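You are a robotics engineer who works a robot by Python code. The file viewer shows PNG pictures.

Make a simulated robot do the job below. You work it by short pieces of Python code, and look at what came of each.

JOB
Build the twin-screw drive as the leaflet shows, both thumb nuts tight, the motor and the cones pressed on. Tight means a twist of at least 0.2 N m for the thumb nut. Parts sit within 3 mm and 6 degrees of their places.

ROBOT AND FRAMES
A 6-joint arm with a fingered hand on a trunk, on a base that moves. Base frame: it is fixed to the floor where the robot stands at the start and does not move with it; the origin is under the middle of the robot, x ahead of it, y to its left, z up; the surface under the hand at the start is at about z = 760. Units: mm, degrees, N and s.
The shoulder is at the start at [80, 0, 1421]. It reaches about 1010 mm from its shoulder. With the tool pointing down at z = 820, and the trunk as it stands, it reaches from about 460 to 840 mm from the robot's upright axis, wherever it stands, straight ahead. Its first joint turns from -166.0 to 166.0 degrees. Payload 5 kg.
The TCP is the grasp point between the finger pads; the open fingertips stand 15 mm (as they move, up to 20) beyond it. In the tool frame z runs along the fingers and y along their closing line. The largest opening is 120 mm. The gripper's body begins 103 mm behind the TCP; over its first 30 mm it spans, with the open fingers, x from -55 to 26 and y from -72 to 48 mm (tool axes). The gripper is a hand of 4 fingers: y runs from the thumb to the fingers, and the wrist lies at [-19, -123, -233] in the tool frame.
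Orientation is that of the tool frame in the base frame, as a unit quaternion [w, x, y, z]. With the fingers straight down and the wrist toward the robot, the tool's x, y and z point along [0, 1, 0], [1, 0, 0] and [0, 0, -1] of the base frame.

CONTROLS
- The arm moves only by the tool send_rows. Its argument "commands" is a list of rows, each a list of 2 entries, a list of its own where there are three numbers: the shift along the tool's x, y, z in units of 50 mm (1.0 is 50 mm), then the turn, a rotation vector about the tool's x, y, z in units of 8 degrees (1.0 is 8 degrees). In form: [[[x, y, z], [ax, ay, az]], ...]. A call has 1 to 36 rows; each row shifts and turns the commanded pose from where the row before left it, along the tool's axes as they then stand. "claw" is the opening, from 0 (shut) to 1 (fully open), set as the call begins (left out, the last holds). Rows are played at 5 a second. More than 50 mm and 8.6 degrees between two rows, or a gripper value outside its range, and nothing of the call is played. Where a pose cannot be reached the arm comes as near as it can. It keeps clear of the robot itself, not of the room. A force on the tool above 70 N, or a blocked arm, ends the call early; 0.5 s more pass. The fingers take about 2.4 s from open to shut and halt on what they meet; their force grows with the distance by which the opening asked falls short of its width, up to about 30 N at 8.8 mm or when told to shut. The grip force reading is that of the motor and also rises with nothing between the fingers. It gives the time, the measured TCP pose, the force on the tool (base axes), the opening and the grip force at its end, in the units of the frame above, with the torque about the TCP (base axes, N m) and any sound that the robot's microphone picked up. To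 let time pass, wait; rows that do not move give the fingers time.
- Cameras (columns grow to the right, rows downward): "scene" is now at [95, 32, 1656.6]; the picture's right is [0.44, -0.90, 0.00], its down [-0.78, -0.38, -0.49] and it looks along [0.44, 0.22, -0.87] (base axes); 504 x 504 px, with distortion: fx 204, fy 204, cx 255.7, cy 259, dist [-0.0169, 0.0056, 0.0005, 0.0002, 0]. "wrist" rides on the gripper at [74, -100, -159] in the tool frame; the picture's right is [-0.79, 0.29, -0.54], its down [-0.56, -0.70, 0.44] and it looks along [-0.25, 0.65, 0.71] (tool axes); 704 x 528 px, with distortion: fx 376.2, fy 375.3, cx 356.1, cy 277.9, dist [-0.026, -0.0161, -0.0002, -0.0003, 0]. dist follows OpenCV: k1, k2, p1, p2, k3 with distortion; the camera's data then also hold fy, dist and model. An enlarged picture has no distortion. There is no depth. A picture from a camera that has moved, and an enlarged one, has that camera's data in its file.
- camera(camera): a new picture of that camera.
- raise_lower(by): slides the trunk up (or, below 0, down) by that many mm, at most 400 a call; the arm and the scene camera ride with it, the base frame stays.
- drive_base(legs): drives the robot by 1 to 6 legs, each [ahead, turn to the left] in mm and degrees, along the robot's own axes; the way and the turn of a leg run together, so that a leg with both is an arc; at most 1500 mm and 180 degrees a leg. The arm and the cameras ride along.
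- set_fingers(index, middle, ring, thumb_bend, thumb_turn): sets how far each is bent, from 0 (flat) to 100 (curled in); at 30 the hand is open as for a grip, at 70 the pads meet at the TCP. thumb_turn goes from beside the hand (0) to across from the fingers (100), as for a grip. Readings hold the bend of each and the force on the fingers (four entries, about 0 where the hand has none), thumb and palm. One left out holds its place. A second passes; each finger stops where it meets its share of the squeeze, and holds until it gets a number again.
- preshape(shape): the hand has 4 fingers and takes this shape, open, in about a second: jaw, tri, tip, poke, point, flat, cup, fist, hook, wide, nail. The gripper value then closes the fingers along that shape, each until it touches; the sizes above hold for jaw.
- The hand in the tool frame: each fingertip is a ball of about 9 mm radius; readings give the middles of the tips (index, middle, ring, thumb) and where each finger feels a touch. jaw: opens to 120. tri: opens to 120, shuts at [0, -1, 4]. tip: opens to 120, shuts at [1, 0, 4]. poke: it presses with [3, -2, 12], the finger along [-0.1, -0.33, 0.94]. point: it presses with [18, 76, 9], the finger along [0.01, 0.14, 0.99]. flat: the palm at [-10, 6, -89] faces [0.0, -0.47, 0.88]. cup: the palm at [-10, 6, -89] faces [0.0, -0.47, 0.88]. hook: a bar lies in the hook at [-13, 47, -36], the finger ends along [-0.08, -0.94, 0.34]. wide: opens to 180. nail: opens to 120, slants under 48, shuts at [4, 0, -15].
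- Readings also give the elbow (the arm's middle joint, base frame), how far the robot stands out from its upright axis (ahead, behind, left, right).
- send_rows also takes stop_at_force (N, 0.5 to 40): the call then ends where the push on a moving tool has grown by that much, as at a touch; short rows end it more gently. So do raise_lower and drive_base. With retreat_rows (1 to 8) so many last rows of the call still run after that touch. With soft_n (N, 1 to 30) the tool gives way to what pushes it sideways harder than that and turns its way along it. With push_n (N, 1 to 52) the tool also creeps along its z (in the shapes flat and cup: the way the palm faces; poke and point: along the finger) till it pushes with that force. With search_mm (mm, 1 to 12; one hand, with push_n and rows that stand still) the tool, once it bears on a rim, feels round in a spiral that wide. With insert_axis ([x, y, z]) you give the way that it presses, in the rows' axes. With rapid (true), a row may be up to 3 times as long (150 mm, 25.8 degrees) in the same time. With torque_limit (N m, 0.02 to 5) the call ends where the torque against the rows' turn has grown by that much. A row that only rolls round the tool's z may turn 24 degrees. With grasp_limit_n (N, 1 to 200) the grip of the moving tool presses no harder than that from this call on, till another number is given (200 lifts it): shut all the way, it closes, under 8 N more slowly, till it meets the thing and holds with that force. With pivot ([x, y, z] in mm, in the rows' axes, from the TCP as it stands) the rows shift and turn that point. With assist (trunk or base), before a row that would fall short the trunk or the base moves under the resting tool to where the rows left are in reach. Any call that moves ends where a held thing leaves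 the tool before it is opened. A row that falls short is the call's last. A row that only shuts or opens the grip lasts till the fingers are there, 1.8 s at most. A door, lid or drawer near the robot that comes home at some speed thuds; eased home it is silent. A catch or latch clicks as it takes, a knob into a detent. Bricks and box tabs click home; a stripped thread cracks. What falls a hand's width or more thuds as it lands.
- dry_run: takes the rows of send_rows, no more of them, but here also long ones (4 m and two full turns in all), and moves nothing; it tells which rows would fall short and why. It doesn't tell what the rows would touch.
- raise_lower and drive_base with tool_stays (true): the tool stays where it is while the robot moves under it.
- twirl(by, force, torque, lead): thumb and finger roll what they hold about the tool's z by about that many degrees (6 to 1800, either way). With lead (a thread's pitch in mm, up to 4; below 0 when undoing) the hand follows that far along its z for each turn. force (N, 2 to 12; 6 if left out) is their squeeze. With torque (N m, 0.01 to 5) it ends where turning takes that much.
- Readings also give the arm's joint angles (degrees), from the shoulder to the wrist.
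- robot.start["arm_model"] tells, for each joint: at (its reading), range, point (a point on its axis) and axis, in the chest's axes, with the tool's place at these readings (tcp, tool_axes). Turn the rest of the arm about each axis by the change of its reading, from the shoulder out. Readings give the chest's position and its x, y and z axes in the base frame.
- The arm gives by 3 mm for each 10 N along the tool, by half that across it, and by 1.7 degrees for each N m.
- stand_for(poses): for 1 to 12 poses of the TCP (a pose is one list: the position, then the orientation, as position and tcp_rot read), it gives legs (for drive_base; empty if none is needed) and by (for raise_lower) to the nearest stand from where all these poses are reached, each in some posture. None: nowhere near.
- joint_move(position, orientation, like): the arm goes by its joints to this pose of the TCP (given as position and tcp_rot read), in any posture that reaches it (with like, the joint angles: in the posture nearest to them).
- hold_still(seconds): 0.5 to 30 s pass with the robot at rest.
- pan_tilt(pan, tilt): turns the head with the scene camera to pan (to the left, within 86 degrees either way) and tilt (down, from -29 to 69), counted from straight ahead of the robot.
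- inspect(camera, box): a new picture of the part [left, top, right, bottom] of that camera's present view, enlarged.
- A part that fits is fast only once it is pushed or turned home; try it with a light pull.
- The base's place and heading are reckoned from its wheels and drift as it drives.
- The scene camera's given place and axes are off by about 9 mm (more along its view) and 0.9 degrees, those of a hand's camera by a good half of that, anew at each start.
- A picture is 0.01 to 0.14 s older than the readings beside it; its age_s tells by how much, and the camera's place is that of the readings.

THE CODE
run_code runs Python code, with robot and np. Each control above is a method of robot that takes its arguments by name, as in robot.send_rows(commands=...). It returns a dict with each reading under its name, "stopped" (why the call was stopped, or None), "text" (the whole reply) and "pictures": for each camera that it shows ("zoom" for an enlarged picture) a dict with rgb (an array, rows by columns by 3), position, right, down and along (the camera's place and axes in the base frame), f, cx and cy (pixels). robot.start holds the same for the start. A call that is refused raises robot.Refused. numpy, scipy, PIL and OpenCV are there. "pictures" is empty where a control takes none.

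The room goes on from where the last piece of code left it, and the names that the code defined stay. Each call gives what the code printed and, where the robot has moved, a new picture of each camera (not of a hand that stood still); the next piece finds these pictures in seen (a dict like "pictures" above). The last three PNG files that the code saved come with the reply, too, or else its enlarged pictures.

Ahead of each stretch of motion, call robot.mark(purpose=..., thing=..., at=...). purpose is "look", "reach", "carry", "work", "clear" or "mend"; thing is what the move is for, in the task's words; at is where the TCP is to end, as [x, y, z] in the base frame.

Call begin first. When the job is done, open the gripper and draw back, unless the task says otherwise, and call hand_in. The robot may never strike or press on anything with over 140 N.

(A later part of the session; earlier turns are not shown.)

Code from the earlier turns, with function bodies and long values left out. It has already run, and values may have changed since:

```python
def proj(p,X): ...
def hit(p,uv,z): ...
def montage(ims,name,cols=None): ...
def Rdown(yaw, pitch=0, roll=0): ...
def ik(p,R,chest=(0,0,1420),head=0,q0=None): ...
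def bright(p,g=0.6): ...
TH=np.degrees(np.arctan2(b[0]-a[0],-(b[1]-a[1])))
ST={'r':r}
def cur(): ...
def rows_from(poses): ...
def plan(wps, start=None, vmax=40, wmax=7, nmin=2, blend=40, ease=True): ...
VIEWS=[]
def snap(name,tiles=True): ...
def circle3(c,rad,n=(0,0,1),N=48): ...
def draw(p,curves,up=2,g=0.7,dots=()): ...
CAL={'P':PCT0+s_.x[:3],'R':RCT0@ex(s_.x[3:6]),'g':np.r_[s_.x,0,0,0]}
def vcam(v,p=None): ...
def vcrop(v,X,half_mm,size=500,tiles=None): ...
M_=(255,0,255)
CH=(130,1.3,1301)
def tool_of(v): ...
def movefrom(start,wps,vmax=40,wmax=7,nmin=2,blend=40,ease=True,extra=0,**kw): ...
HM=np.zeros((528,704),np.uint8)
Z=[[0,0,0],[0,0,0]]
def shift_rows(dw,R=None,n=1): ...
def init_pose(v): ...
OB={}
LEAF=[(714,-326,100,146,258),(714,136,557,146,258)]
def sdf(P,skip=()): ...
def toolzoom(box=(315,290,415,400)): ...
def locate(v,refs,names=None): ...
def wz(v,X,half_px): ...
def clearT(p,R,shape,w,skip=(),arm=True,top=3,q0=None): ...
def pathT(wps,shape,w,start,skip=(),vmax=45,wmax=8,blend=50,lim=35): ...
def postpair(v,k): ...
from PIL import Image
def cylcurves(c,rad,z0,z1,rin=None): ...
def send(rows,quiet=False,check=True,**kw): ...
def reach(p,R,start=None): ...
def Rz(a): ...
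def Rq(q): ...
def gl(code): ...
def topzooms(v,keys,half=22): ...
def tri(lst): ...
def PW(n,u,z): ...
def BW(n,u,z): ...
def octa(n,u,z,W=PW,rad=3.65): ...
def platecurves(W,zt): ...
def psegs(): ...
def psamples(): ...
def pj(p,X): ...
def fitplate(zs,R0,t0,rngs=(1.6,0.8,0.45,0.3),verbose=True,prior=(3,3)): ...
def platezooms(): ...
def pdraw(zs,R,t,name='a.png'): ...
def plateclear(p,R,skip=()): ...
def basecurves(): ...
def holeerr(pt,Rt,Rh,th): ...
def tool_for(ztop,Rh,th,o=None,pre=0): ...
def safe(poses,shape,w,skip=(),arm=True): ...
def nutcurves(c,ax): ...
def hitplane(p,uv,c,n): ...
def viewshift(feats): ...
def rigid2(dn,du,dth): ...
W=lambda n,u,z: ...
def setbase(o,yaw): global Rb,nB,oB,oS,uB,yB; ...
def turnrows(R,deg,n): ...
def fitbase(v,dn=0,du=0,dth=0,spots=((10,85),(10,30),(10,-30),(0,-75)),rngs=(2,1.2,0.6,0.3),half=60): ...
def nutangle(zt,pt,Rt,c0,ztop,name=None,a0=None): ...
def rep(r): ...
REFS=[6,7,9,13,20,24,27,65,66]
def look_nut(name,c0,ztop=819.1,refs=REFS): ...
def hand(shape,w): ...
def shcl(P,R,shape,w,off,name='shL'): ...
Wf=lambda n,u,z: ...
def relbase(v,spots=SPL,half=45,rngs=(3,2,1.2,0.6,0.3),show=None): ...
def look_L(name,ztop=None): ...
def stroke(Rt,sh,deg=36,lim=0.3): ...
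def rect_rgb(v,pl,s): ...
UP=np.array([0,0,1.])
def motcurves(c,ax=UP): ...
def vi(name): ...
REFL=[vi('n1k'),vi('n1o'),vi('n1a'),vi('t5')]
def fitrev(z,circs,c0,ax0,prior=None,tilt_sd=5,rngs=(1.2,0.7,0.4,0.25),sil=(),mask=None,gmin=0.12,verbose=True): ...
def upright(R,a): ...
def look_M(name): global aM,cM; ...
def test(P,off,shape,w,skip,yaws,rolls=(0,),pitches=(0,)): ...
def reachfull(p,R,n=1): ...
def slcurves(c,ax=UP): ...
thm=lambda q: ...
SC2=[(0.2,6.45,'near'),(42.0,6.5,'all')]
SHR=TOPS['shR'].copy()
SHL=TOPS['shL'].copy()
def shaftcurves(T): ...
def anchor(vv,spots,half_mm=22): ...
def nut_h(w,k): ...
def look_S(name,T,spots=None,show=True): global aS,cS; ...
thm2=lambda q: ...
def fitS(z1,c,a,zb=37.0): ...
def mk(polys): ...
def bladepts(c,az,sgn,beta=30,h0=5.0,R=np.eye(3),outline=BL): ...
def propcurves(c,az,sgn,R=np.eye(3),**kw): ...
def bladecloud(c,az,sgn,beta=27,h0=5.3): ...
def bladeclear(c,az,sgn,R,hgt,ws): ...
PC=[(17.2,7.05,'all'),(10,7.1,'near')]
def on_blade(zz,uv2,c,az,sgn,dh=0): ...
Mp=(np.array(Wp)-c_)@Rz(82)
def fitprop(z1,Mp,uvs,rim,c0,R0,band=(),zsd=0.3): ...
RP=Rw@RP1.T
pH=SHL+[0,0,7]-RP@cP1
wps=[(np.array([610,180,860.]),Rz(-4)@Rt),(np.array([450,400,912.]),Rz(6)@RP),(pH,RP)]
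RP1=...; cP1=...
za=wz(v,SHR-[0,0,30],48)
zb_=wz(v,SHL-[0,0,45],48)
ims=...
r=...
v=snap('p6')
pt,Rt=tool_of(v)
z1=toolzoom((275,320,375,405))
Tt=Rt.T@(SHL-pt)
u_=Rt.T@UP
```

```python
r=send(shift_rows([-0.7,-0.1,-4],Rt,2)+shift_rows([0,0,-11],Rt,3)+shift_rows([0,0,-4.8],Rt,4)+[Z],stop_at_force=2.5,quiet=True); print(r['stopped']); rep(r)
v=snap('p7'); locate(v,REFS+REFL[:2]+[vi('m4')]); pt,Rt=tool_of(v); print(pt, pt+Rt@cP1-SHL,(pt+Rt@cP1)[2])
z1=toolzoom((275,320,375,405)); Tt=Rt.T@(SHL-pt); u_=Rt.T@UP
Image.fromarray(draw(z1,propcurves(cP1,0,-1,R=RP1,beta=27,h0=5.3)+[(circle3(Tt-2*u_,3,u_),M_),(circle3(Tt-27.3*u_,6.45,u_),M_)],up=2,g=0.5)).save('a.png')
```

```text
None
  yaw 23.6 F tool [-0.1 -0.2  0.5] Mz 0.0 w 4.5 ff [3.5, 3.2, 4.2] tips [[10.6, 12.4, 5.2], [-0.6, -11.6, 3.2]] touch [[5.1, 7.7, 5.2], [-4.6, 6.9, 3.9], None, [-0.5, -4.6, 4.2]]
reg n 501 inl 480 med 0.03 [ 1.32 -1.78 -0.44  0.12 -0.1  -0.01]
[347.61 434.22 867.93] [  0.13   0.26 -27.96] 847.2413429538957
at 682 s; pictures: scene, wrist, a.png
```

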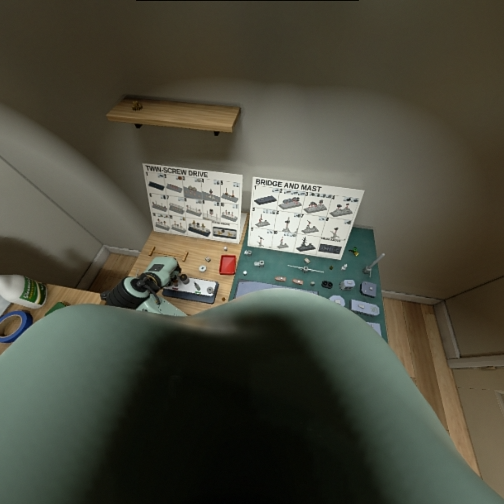

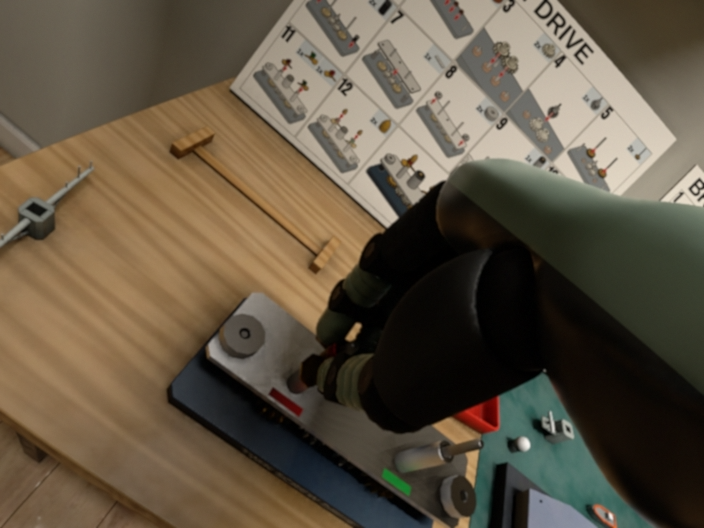

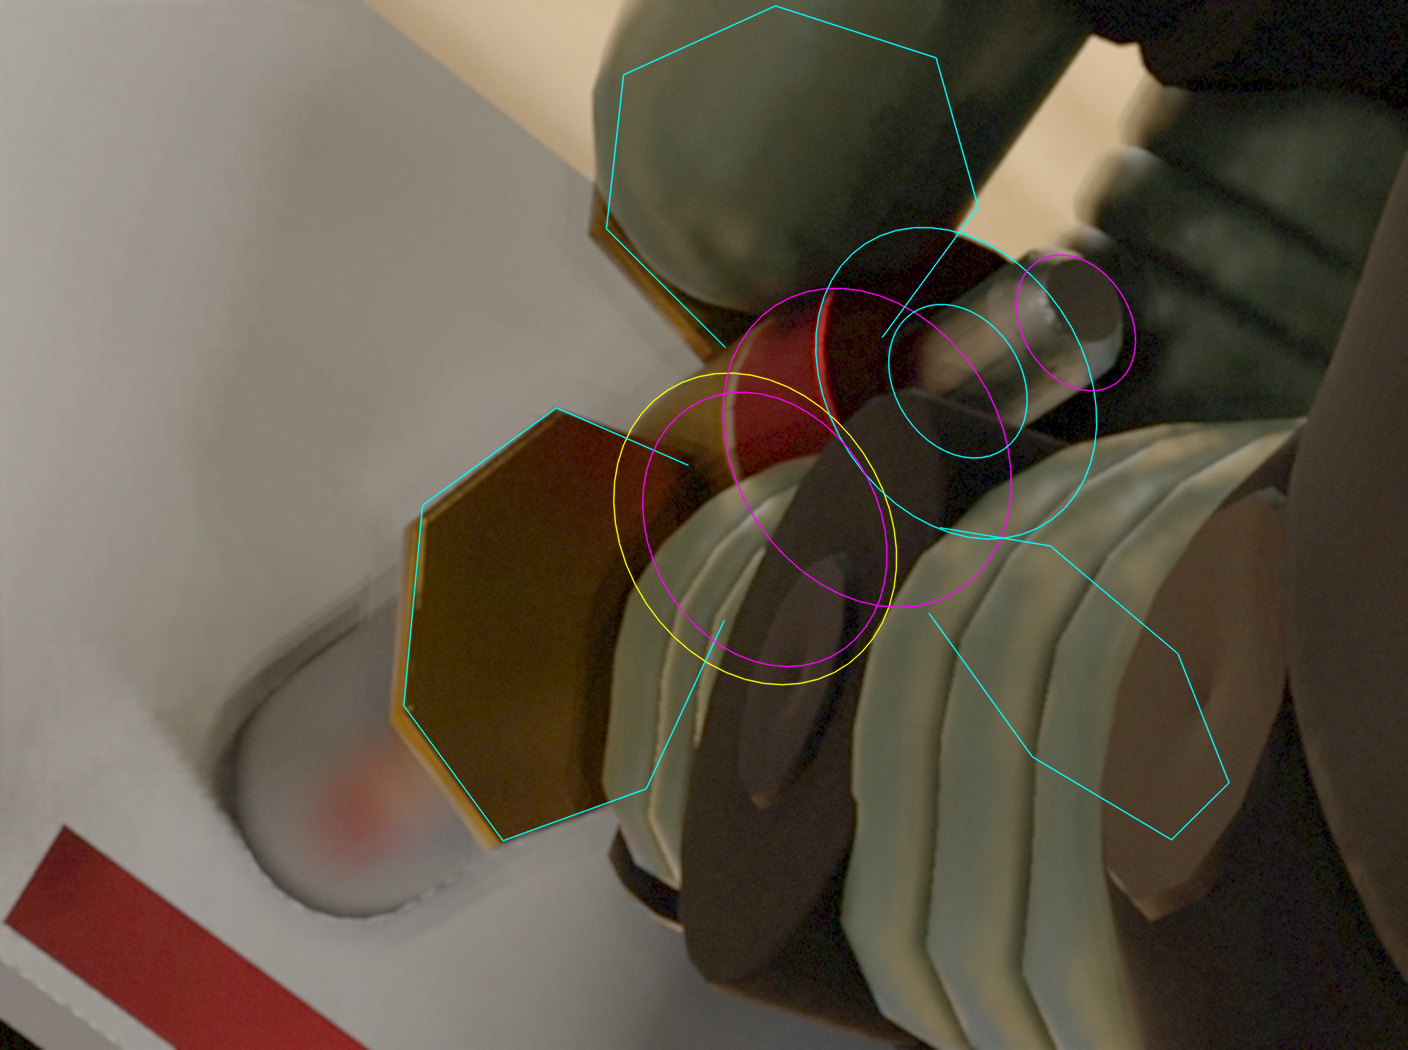

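```python
PG3=np.array([847.75,-158.08,761.1]); X=PG3+[0,0,7]
cands=[]
for i,w in enumerate(VIEWS):
    if 'pose' not in w or not w.get('tiles'): continue
    c=(X-w['pose'][0])@w['pose'][1]
    if c[2]<=0: continue
    u,w_=proj(vcam(w),X)
    if 15<u<690 and 15<w_<515 and HM[int(w_),int(u)]==0: cands.append((round(float(np.linalg.norm(c))),i,w['name'],int(u),int(w_)))
cands.sort(); print(cands[:10])
VG=[VIEWS[c[1]] for c in cands[:4]]
ims=[draw(vcrop(w,X,32,700),propcurves(PG3,0,1,beta=27,h0=5.3)[:4]+[(np.array([PG3+[0,0,5],PG3+[24,0,5]]),M_)],up=1,g=0.55) for w in VG]
montage(ims,'a.png',cols=2)
```

```text
[(173, 17, 'w4_hover', 213, 402), (310, 36, 'pn_push1', 415, 186), (326, 35, 'pn_low', 391, 194), (359, 34, 'pn_high', 366, 223), (532, 5, 'w1_low2', 473, 106), (714, 48, 'sb_grip', 337, 250)]
at 682 s; pictures: a.png
```

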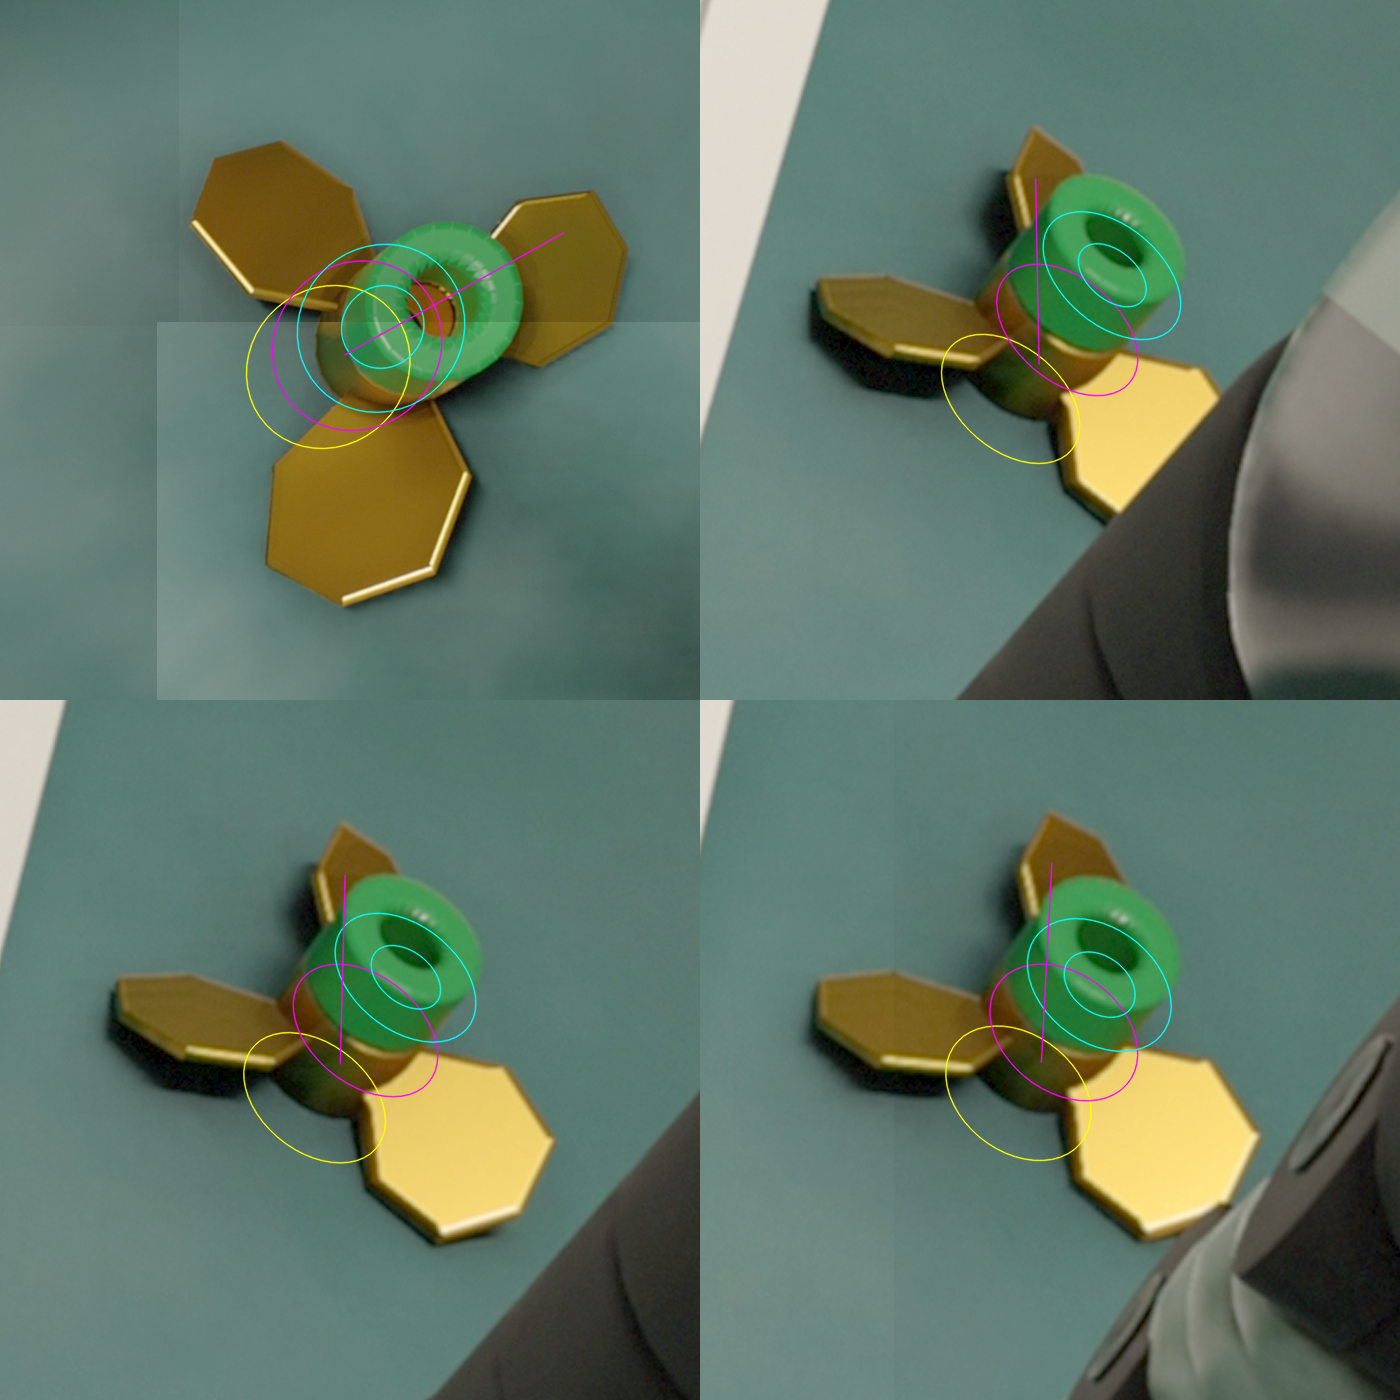

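```python
ps=[vcrop(w,X,32,700) for w in VG]
tops=[(442,301),(416,235),(411,238),(413,240)]
print([hit(p,q,761.1+17.5).round(1) for p,q in zip(ps,tops)])
PG3=np.r_[hit(ps[0],tops[0],778.6)[:2],761.1]
tips=[hit(ps[0],q,766.4) for q in ((343,603),(627,250),(212,160))]; print([round(np.degrees(np.arctan2(*(t-PG3)[1::-1])),1) for t in tips],[round(np.linalg.norm((t-PG3)[:2]),1) for t in tips])
azG=np.degrees(np.arctan2(*(tips[1]-PG3)[1::-1]))
ims=[draw(p,propcurves(PG3,azG,1,beta=27,h0=5.3),up=1,g=0.55) for p in ps[:2]]
montage(ims,'a.png',cols=2)
```

```text
[array([ 853.2, -158.7,  778.6]), array([ 852.9, -158.7,  778.6]), array([ 852.7, -158.6,  778.6]), array([ 853.3, -159.2,  778.6])]
[np.float64(-129.2), np.float64(-10.1), np.float64(110.2)] [np.float64(23.4), np.float64(23.9), np.float64(23.7)]
at 682 s; pictures: a.png
```

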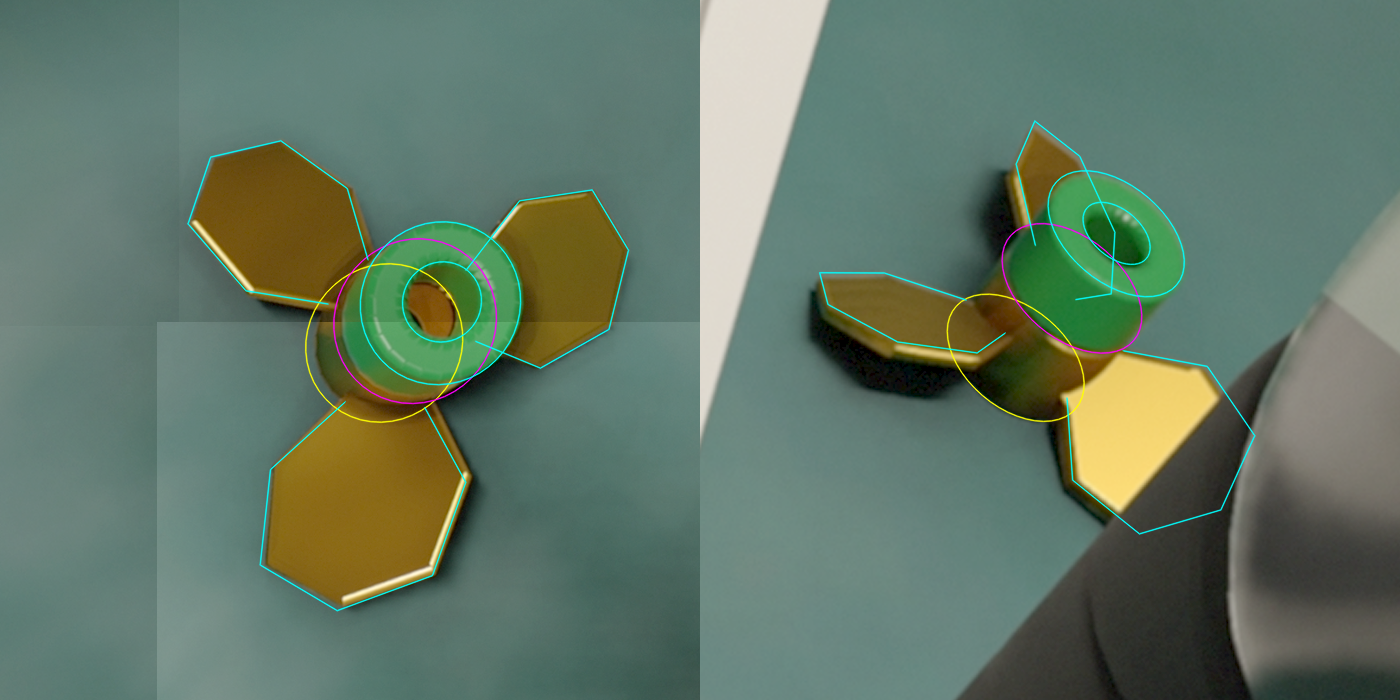

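```python
PG3=np.array([853.1,-158.7,761.1]); azG=-9.8
OB['propG']=('c',PG3[:2].copy(),7.1,778.7,760.7); OB['propGb']=('c',PG3[:2].copy(),24.5,770.5,760.7)
OB['propL']=('c',SHL[:2].copy(),7.1,866,848); OB['propLb']=('c',SHL[:2].copy(),24.5,858,848)
offP=np.array([0.0,2.6,4.3])
def see(p,R,X):
    cam=p+R@CAL['P']; L=cam+np.linspace(0.02,0.93,60)[:,None]*(np.asarray(X)-cam); D=sdf(L,skip=('propG','propGb','cone2','cone2t')); return min((round(float(d.min()),1),k) for k,d in D.items())
for y in (4,8,12,16,20):
    R=Rdown(y,3,0); p=PG3+[0,0,16]-R@offP
    print(y,bladeclear(PG3,azG,1,R,16,(16,6)),clearT(p,R,'tri',18,skip=('propG','propGb','table'),top=3),see(p,R,PG3+[0,0,10]),see(p+[0,0,20],R,PG3+[0,0,10]))
for y in (55,62,69,75):
    R=Rdown(y,3.5,0); p=SHR+[0,0,6+21]-R@np.array([0,2.6,0]); print(y,ik(p,R,CH,q0=np.array(ST['r']['joint angles']))[0].round(1),reach(p,R)[:50],clearT(p-[0,0,34],R,'tri',18,skip=('shR','slR'),top=2)[0])
print([(w['name'],w['r']['position'],np.round(np.degrees(np.arctan2(*Rq(w['r']['tcp_rot'])[1::-1,1])))) for w in VIEWS[15:40]])
```

```text
4 [[1.3, 4.3, 5.4], [2.2, 4.6, 3.0]] ([('mast0', 1.6, 75), ('mast', 4.6, 75), ('leaf0', 32.6, 61)], 'q=[ 20.  25.  82.  16. -70. -25.] err=0') (29.4, 'leaf0') (31.1, 'leaf0')
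8 [[2.1, 3.8, 5.6], [3.0, 4.2, 3.8]] ([('mast0', -1.2, 75), ('mast', 1.6, 75), ('leaf0', 32.0, 61)], 'q=[ 21.  25.  81.  19. -71. -30.] err=0') (32.5, 'leaf0') (34.1, 'leaf0')
12 [[2.8, 3.2, 5.1], [3.8, 3.8, 4.0]] ([('mast0', -3.4, 75), ('mast', -0.9, 75), ('leaf0', 31.4, 61)], 'q=[ 22.  26.  79.  22. -72. -35.] err=0') (35.6, 'leaf0') (37.0, 'leaf0')
16 [[3.7, 2.7, 4.6], [4.6, 3.4, 3.6]] ([('mast0', -5.0, 75), ('mast', -2.7, 75), ('leaf0', 30.9, 61)], 'q=[ 23.  27.  78.  25. -73. -39.] err=0') (38.7, 'leaf0') (39.9, 'leaf0')
20 [[4.5, 2.1, 4.0], [5.1, 3.0, 3.1]] ([('mast0', -5.8, 75), ('mast', -3.9, 75), ('leaf0', 30.4, 61)], 'q=[ 23.  28.  76.  27. -75. -44.] err=0') (41.6, 'leaf0') (42.7, 'leaf0')
55 [-64.8  -6.1   0.  146.   -6.4 -99.7   6.4] every row is in reach [('motor', 26.9, 0), ('propLb', 39.9, 1)]
62 [-60.8  -5.9   0.  145.8   0.8 -99.4  -0.8] every row is in reach [('motor', 27.4, 0), ('propLb', 39.1, 1)]
69 [-56.9  -5.3   0.  145.2   7.9 -99.9  -7.9] every row is in reach [('motor', 28.2, 0), ('nutR', 38.2, 15)]
75 [ -53.9   -4.5    0.   144.3   13.8 -101.   -13.7] every row is in reach [('motor', 29.2, 0), ('nutR', 37.5, 15)]
[('pinion_hover', [953.6, -157.5, 802.7], np.float64(-7.0)), ('dropped', [697.3, -7.5, 936.7], np.float64(8.0)), ('w4_hover', [914.1, -170.6, 775.3], np.float64(33.0)), ('w4_over', [370.3, 379.8, 808.9], np.float64(22.0)), ('w4_touch', [369.9, 379.6, 793.7], np.float64(22.0)), ('i1_hover', [404.1, 584.1, 788.0], np.float64(66.0)), ('i1_grip', [404.0, 582.7, 761.6], np.float64(66.0)), ('i1_grip2', [404.1, 584.4, 760.8], np.float64(66.0)), ('i1_lift', [403.9, 583.1, 774.0], np.float64(66.0)), ('i1_over', [362.6, 409.3, 805.2], np.float64(52.0)), ('i1_down', [361.8, 407.7, 791.4], np.float64(52.0)), ('i1_down2', [360.8, 408.7, 784.3], np.float64(52.0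)), ('i1_placed', [362.1, 407.9, 808.7], np.float64(52.0)), ('i2_hover', [925.6, -115.5, 792.9], np.float64(-3.0)), ('i2_low', [931.1, -115.9, 770.6], np.float64(25.0)), ('i2_over', [366.8, 379.2, 809.8], np.float64(19.0)), ('i2_near', [368.9, 378.6, 803.0], np.float64(14.0)), ('i2_down', [369.7, 379.6, 783.9], np.float64(15.0)), ('i2_placed', [367.1, 377.5, 808.2], np.float64(15.0)), ('pn_high', [688.4, -114.4, 852.0], np.float64(-18.0)), ('pn_low', [688.8, -115.2, 805.0], np.float64(-17.0)), ('pn_push1', [695.6, -106.9, 781.5], np.float64(-17.0)), ('pn_grasp', [696.7, -105.9, 780.1], np.float64(-17.0)), ('pn_closed', [697.0, -102.2, 780.2], np.float64(-17.0)), ('pn_rolled', [283.8, 546.8, 817.4], np.float64(109.0))]
at 682 s; pictures: scene, wrist
```

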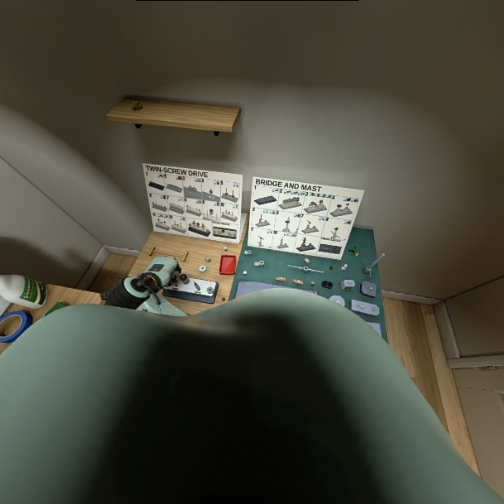

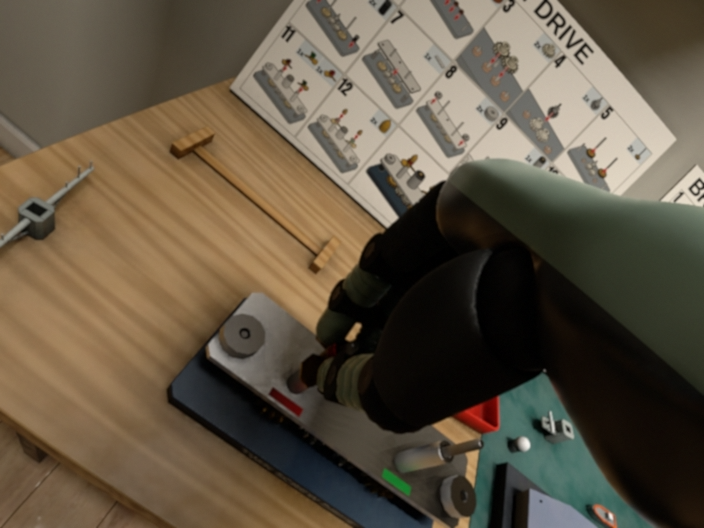

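```python
MT=np.array([771.9,-227.3,907.4])
for y,pi,ro in ((12,0,0),(12,-1,-2),(12,-2,-2),(14,-2,-3),(10,-2,-1),(12,-3,-2)):
    R=Rdown(y,pi,ro); p=PG3+[0,0,16]-R@offP
    print((y,pi,ro),bladeclear(PG3,azG,1,R,16,(16,6)),clearT(p,R,'tri',18,skip=('propG','propGb','table'),top=3)[0],(R.T@(MT-p)).round(0))
RS=Rdown(12,-2,-2); pS=PG3+[0,0,16.6]-RS@offP; ph=pS+[0,0,20]
wps=[(pt+[0,0,36],Rt),(np.array([450,380,908.]),Rdown(24,2)),(np.array([610,130,885.]),Rdown(20,0)),(np.array([745,-110,880.]),Rdown(14,-2,-2)),(ph+[-8,6,32],RS),(ph,RS)]
P=pathT(wps,'tri',16,(pt,Rt),vmax=48,lim=30,blend=45,skip=('propL','propLb'))
```

```text
(12, 0, 0) [[2.4, 2.6, 6.1], [3.5, 3.4, 4.7]] [('mast0', 3.5, 75), ('mast', 5.7, 75), ('leaf0', 31.8, 61)] [ -50.  -91. -126.]
(12, -1, -2) [[2.0, 2.7, 6.4], [3.2, 3.6, 4.9]] [('mast0', 9.1, 75), ('mast', 11.4, 75), ('leaf0', 28.3, 61)] [ -55.  -93. -123.]
(12, -2, -2) [[1.9, 2.5, 6.7], [3.1, 3.5, 5.2]] [('mast0', 11.5, 75), ('mast', 13.6, 75), ('leaf0', 28.5, 61)] [ -55.  -96. -121.]
(14, -2, -3) [[2.2, 2.4, 6.5], [3.4, 3.4, 5.0]] [('mast0', 12.4, 75), ('mast', 14.5, 75), ('leaf0', 26.0, 61)] [ -54.  -97. -120.]
(10, -2, -1) [[1.6, 2.6, 7.0], [2.8, 3.5, 4.9]] [('mast0', 10.5, 75), ('mast', 12.6, 75), ('leaf0', 30.5, 62)] [ -56.  -94. -122.]
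(12, -3, -2) [[1.7, 2.3, 7.0], [3.0, 3.3, 5.4]] [('mast0', 13.9, 75), ('mast', 15.9, 75), ('leaf0', 28.2, 62)] [ -55.  -98. -119.]
0 [348. 434. 868.] [('shL', 5.1, 30), ('slL', 9.9, 30)] q=[ -87.    5.  125.  -37. -106.   45.] err=0
1 [348. 434. 886.] [('shL', 6.5, 30), ('slL', 25.8, 15)] q=[ -87.    7.  127.  -38. -108.   43.] err=0
2 [364. 425. 905.] [('shL', 17.6, 15), ('slL', 42.2, 15)] q=[ -84.    8.  130.  -37. -110.   38.] err=0
18 [ 794. -132.  857.] [('leaf0', 11.7, 0), ('spiret', 51.0, 15)] q=[ 20.  23.  99.  17. -91. -28.] err=0
19 [ 832. -149.  839.] [('leaf0', 17.0, 60), ('propG', 46.3, 30)] q=[ 20.  28.  89.  16. -85. -29.] err=0
20 [ 847. -156.  817.] [('propG', 24.8, 30), ('leaf0', 26.5, 61)] q=[ 20.  29.  83.  16. -81. -31.] err=0
21 [ 851. -159.  802.] [('propG', 12.2, 0), ('propGb', 17.1, 0)] q=[ 20.  29.  80.  17. -78. -32.] err=0
rows 21 max dq 10.0
at 682 s; pictures: none, as the robot has not moved
```

```python
print(LEAF,TH)
def minclear(P,shape,w,skip):
    best=(1e9,)
    for k,(p,R) in enumerate(P):
        S=hand(shape,w); D=sdf(S[:,:3]@R.T+p,skip)
        for n,d in D.items():
            m=float((d-S[:,3]).min())
            if m<best[0]: best=(round(m,1),n,k)
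    return best
res=[]
for x1,y1,z1_ in [(x,y,z) for x in (700,730) for y in (-110,-130,-150) for z in (860,880,900)]:
    for x2,y2,z2_ in [(x,y,z) for x in (815,835) for y in (-150,-160,-170) for z in (835,850,870)]:
        w_=[(np.array([x1,y1,z1_],float),Rdown(14,-2,-2)),(np.array([x2,y2,z2_],float),RS),(ph,RS)]
        P=plan(w_,(np.array([610,130,885.]),Rdown(20,0)),25,8,2,45,False)
        res.append((minclear(P[:-1],'tri',16,('propG','propGb')),(x1,y1,z1_),(x2,y2,z2_)))
res.sort(key=lambda r:-r[0][0]); print(*res[:8],sep='\n')
```

```text
[(713, -332, 100, 153, 266), (713, 132, 557, 153, 266)] 16.338377034492954
((33.3, 'leaf0', 15), (730, -130, 900), (835, -170, 850))
((32.9, 'leaf0', 18), (700, -110, 880), (835, -170, 870))
((32.9, 'leaf0', 19), (700, -130, 900), (835, -170, 870))
((32.9, 'leaf0', 18), (730, -130, 880), (835, -170, 870))
((32.9, 'leaf0', 18), (730, -130, 900), (835, -170, 870))
((32.8, 'leaf0', 19), (700, -110, 900), (835, -170, 870))
((32.8, 'mast0', 14), (730, -130, 860), (835, -170, 870))
((32.6, 'leaf0', 15), (730, -110, 900), (835, -170, 870))
at 682 s; pictures: none, as the robot has not moved
```

```python
RS=Rdown(13,-2,-2); pS=PG3+[0,0,16.6]-RS@offP; ph=pS+[0,0,21]
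p0=pt+[0,0,1.2]
wps=[(p0+[0,0,38],Rt),(np.array([450,380,910.]),Rdown(24,2)),(np.array([605,130,892.]),Rdown(20,0)),(np.array([720,-125,885.]),Rdown(14,-2,-2)),(np.array([837,-169,860.]),RS),(ph,RS)]
P=plan(wps,(p0,Rt),48,8,2,30,True); print(len(P),minclear(P[3:-1],'tri',18,('propG','propGb')))
rows=shift_rows([0,0,1.2],Rt,2)+[Z]+rows_from(P)
robot.mark(purpose='reach',thing='green propeller',at=[float(x) for x in pS])
r=send(rows,claw=18/120,quiet=True); rep(r)
v=snap('g1')
try: locate(v,[15,16,17,28,29,34,35,36,1,2,5],names=('leaf2','green'))
except Exception as e: print(e); init_pose(v)
pt,Rt=tool_of(v); print(pt,ph,cur()[0])
z=wz(v,PG3+[0,0,8],55); Image.fromarray(draw(z,propcurves(PG3,azG,1,beta=27,h0=5.3),up=2,g=0.5)).save('a.png')
```

```text
22 (31.2, 'leaf0', 15)
  yaw 12.3 F tool [ 0.2 -0.2 -0.1] Mz -0.02 w 18.4 ff [0.1, 0.0, 0.1] tips [[11.3, 18.4, 5.2], [0.1, -19.4, 3.3]] touch None
reg n 57 inl 57 med 0.02 [-0.88  0.08 -0.16  0.21 -0.16  0.08]
[ 846.11 -162.31  805.97] [ 850.68 -159.1   803.09] [ 846.  -163.7  805.6]
at 688 s; pictures: scene, wrist, a.png
```

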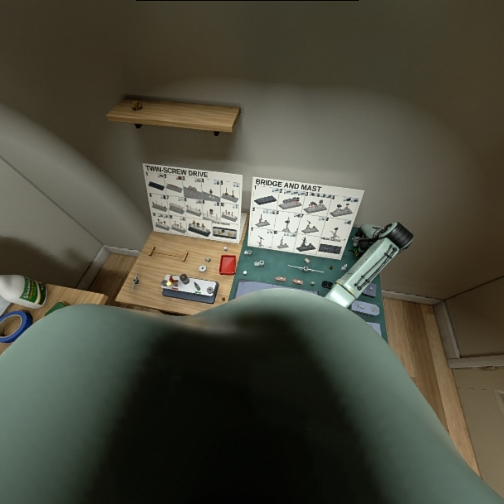

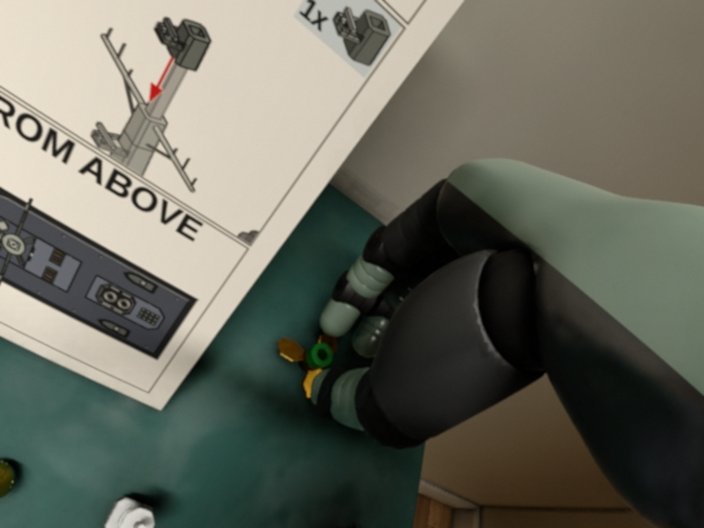

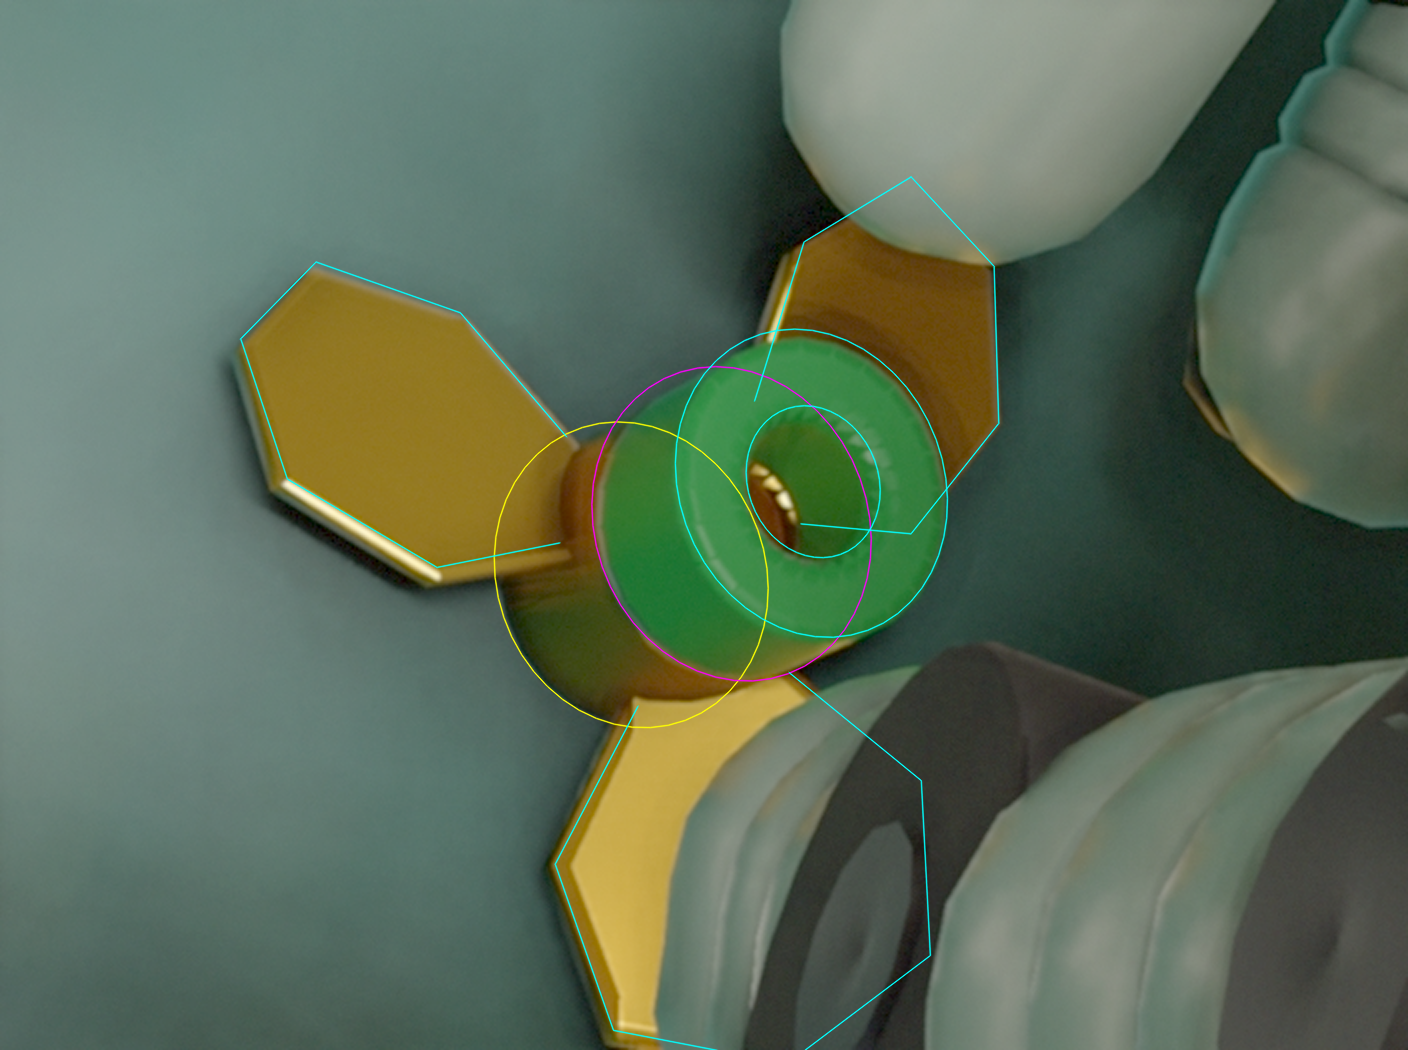

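```python
zs=robot.inspect(camera='scene',box=[330,205,420,295])['pictures']['zoom']
Image.fromarray(bright(zs,0.6)).resize((1008,1008)).save('b.png')
c_,a_=fitrev(z,PC[:1],PG3,UP,prior=lambda c,a:[(c[2]-761.1)/0.1],tilt_sd=0.1,rngs=(0.8,0.5,0.3))
PGc=c_.copy()
Wp=[on_blade(z,q,PGc,azG+120,1) for q in ((316,266),(241,342))]+[on_blade(z,(287,484),PGc,azG+120,1,-0.3),on_blade(z,(437,577),PGc,azG+120,1,-0.3),on_blade(z,(553,865),PGc,azG+240,1,-0.5)]
MpG=(np.array(Wp)-PGc)@Rz(azG); print(MpG.round(1))
for pi,ro in ((-2,-2),(0,-2),(1,-2),(1,-1),(2,-3)):
    R=Rdown(13,pi,ro); T=np.array([[11.3,18.4,5.2],[-11,18.4,5.0],[0,-12,3.0]])@R.T; hT=16.1-T[1,2]; p=PGc-R@offP; p[2]=761.1+hT
    print(pi,ro,'TCP h',round(hT,1),'tips h',(hT+T[:,2]).round(1),clearT(p,R,'tri',18,skip=('propG','propGb','table'),top=2)[0],(R.T@(MT-p)).round(0))
```

```text
rev [ 852.97 -158.93  761.11] axis [-0.  0.  1.] {0: (67, 0.05)}
[[ -4.7  21.4   1.9]
 [-12.   20.9   5.3]
 [-16.   14.7   8.3]
 [-13.2   7.3   9. ]
 [-13.   -7.2   0.9]]
-2 -2 TCP h 21.4 tips h [15.1 16.1 18.8] [('mast0', 11.3, 75), ('mast', 13.5, 75)] [ -53.  -96. -120.]
0 -2 TCP h 20.7 tips h [15.1 16.1 17.7] [('mast0', 6.3, 75), ('mast', 8.7, 75)] [ -53.  -92. -124.]
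1 -2 TCP h 20.4 tips h [15.1 16.1 17.2] [('mast0', 3.9, 75), ('mast', 6.3, 75)] [ -53.  -90. -126.]
1 -1 TCP h 20.6 tips h [15.5 16.1 17.4] [('mast0', 2.3, 75), ('mast', 4.7, 75)] [ -51.  -90. -126.]
2 -3 TCP h 19.9 tips h [14.7 16.1 16.5] [('mast0', 3.2, 75), ('mast', 5.8, 75)] [ -55.  -87. -127.]
at 688 s; pictures: b.png
```

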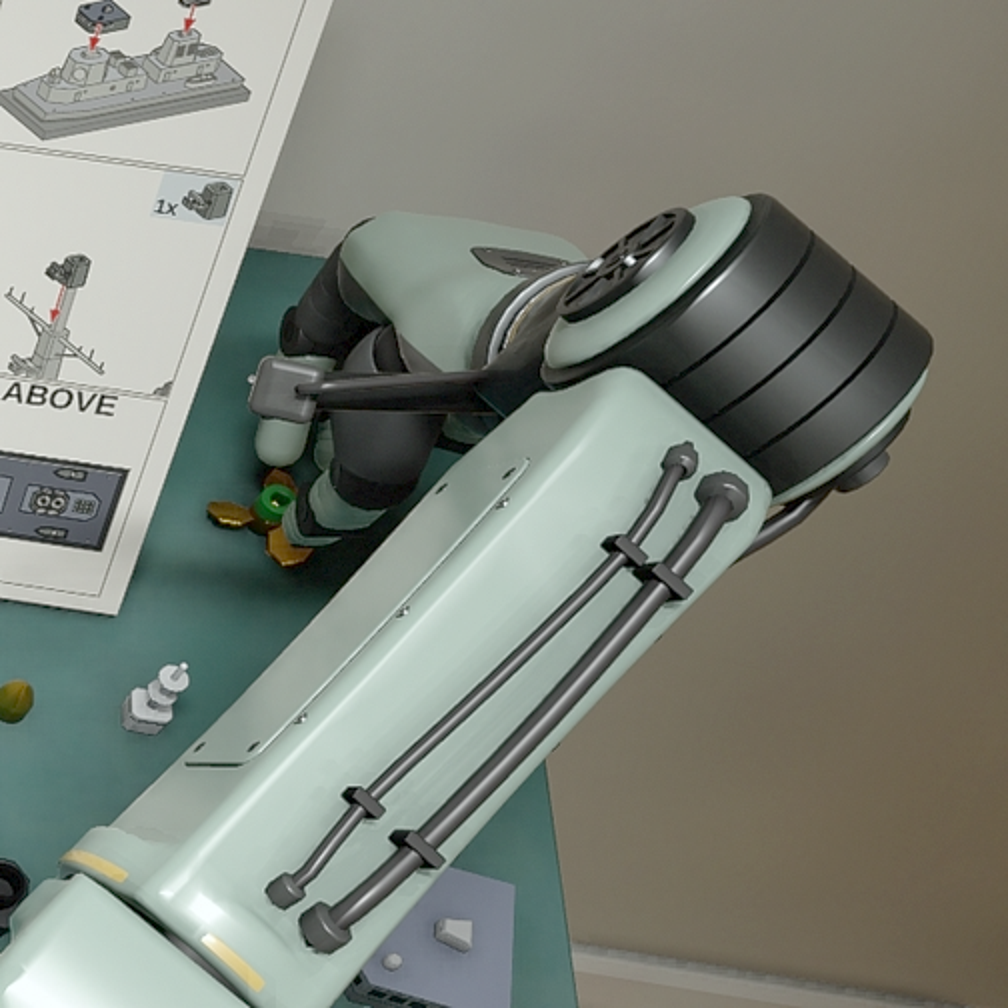

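```python
RS=Rdown(13,0,-1.5); pS=PGc-RS@offP; pS[2]=761.1+21.2
r=movefrom((pt,Rt),[(pS+[0,0,12],RS),(pS,RS)],vmax=6,wmax=2,blend=5,stop_at_force=2.5,quiet=True); print(r['stopped']); rep(r)
CREF=[15,16,17,28,29,34,35,36,vi('g1')]
v=snap('g2'); locate(v,CREF,names=('leaf2','green')); pt,Rt=tool_of(v); print(pt,pS,cur()[0])
z=wz(v,PG3+[0,0,8],55)
c_,a_=fitrev(z,PC[:1],PGc,UP,prior=lambda c,a:[(c[2]-761.1)/0.1],tilt_sd=0.1,rngs=(0.8,0.5,0.3))
print('axis at h16.5 in tool',Rt.T@(c_+[0,0,16.5]-pt))
Image.fromarray(draw(z,propcurves(c_,azG,1,beta=27,h0=5.3),up=2,g=0.5)).save('a.png')
```

```text
None
  yaw 12.9 F tool [-0.7  0.4 -0.2] Mz -0.02 w 18.4 ff [0.0, 0.0, 0.0] tips [[11.3, 18.4, 5.2], [0.1, -19.4, 3.3]] touch None
reg n 59 inl 58 med 0.02 [-0.27  0.28 -0.02  0.09 -0.15  0.01]
[ 849.96 -159.37  781.92] [ 850.41 -159.4   782.3 ] [ 849.8 -159.4  781.9]
rev [ 852.9  -158.87  761.11] axis [-0.  0.  1.] {0: (66, 0.05)}
axis at h16.5 in tool [-0.09  2.99  4.3 ]
at 690 s; pictures: scene, wrist, a.png
```

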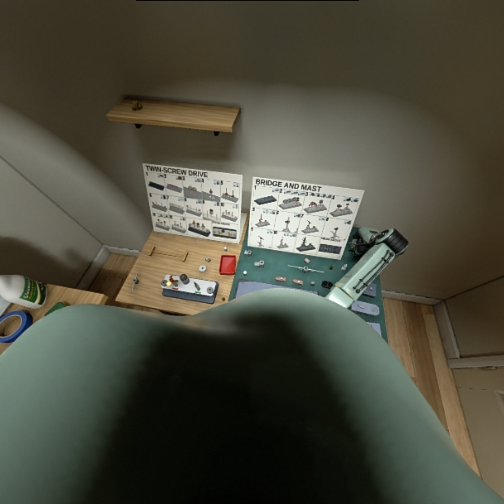

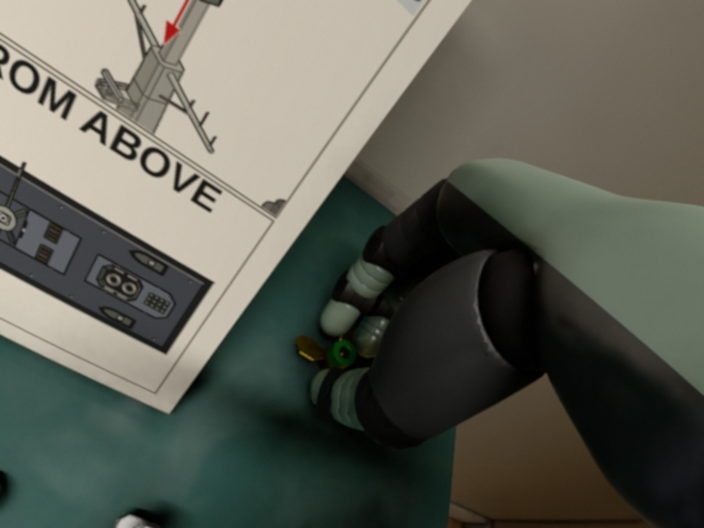

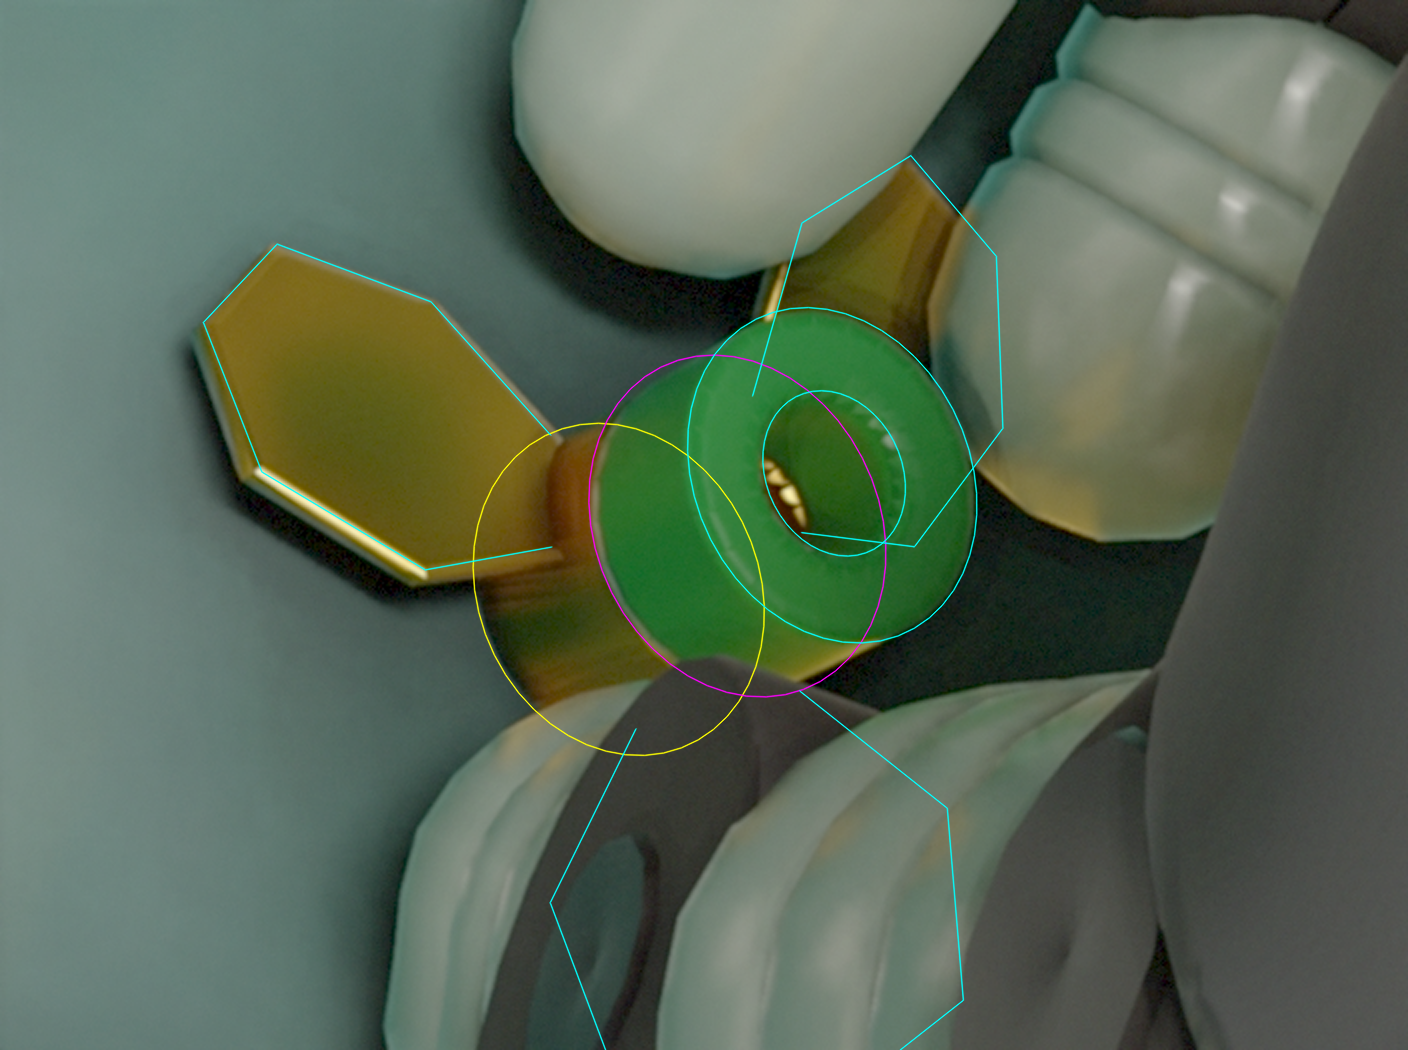

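```python
Wp=[on_blade(z,q,c_,azG+120,1) for q in ((276,247),(203,325))]+[on_blade(z,(260,472),c_,azG+120,1,-0.3),on_blade(z,(424,575),c_,azG+120,1,-0.3),on_blade(z,(433,302),c_,azG+120,1)]
MpG=(np.array(Wp)-c_)@Rz(azG); print(MpG.round(1))
sh=np.array([0,0.2,0.3]); cP=Rt.T@(c_-pt)-sh; RPr=Rt.T@Rz(azG)
r=send([[list(map(float,sh/50)),[0,0,0]]]+[Z]*6,claw=0,grasp_limit_n=5,quiet=True); rep(r); print(r['fingertips'])
z1=toolzoom((285,320,375,395)); Image.fromarray(draw(z1,propcurves(cP,0,1,R=RPr,beta=27,h0=5.3),up=2,g=0.45)).save('b.png')
if 2<r['grip_width']<10 and min(r['finger forces'][i] for i in (0,1,4))>1:
    robot.mark(purpose='carry',thing='green propeller',at=[377,345,868])
    r=send(shift_rows([0,0,4],Rt,1)+shift_rows([1,0,26],Rt,2),quiet=True); rep(r)
    z1=toolzoom((285,320,375,395)); Image.fromarray(draw(z1,propcurves(cP,0,1,R=RPr,beta=27,h0=5.3),up=2,g=0.45)).save('a.png')
```

```text
[[ -4.9  21.2   2. ]
 [-12.1  20.7   5.4]
 [-16.   14.7   8.3]
 [-13.2   7.2   9. ]
 [  0.3  15.    1.4]]
  yaw 12.9 F tool [-0.3 -0.  -0.3] Mz 0.01 w 3.9 ff [2.9, 2.2, 4.1] tips [[11.3, 8.5, 5.0], [-0.5, -12.0, 3.7]] touch [[4.5, 4.7, 5.0], [-7.1, 6.3, 4.2], None, [1.4, -4.4, 3.6]]
[[11.3, 8.5, 5.0], [-11.8, 11.9, 5.3], [-32.7, -6.2, -76.1], [-0.5, -12.0, 3.7]]
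  yaw 12.9 F tool [ 0.2 -0.3 -0.3] Mz -0.02 w 3.9 ff [2.9, 2.3, 4.0] tips [[11.3, 8.5, 5.0], [-0.5, -12.0, 3.7]] touch [[4.6, 5.1, 4.7], [-6.4, 5.5, 3.7], None, [0.6, -4.4, 3.9]]
at 693 s; pictures: scene, wrist, b.png, a.png
```

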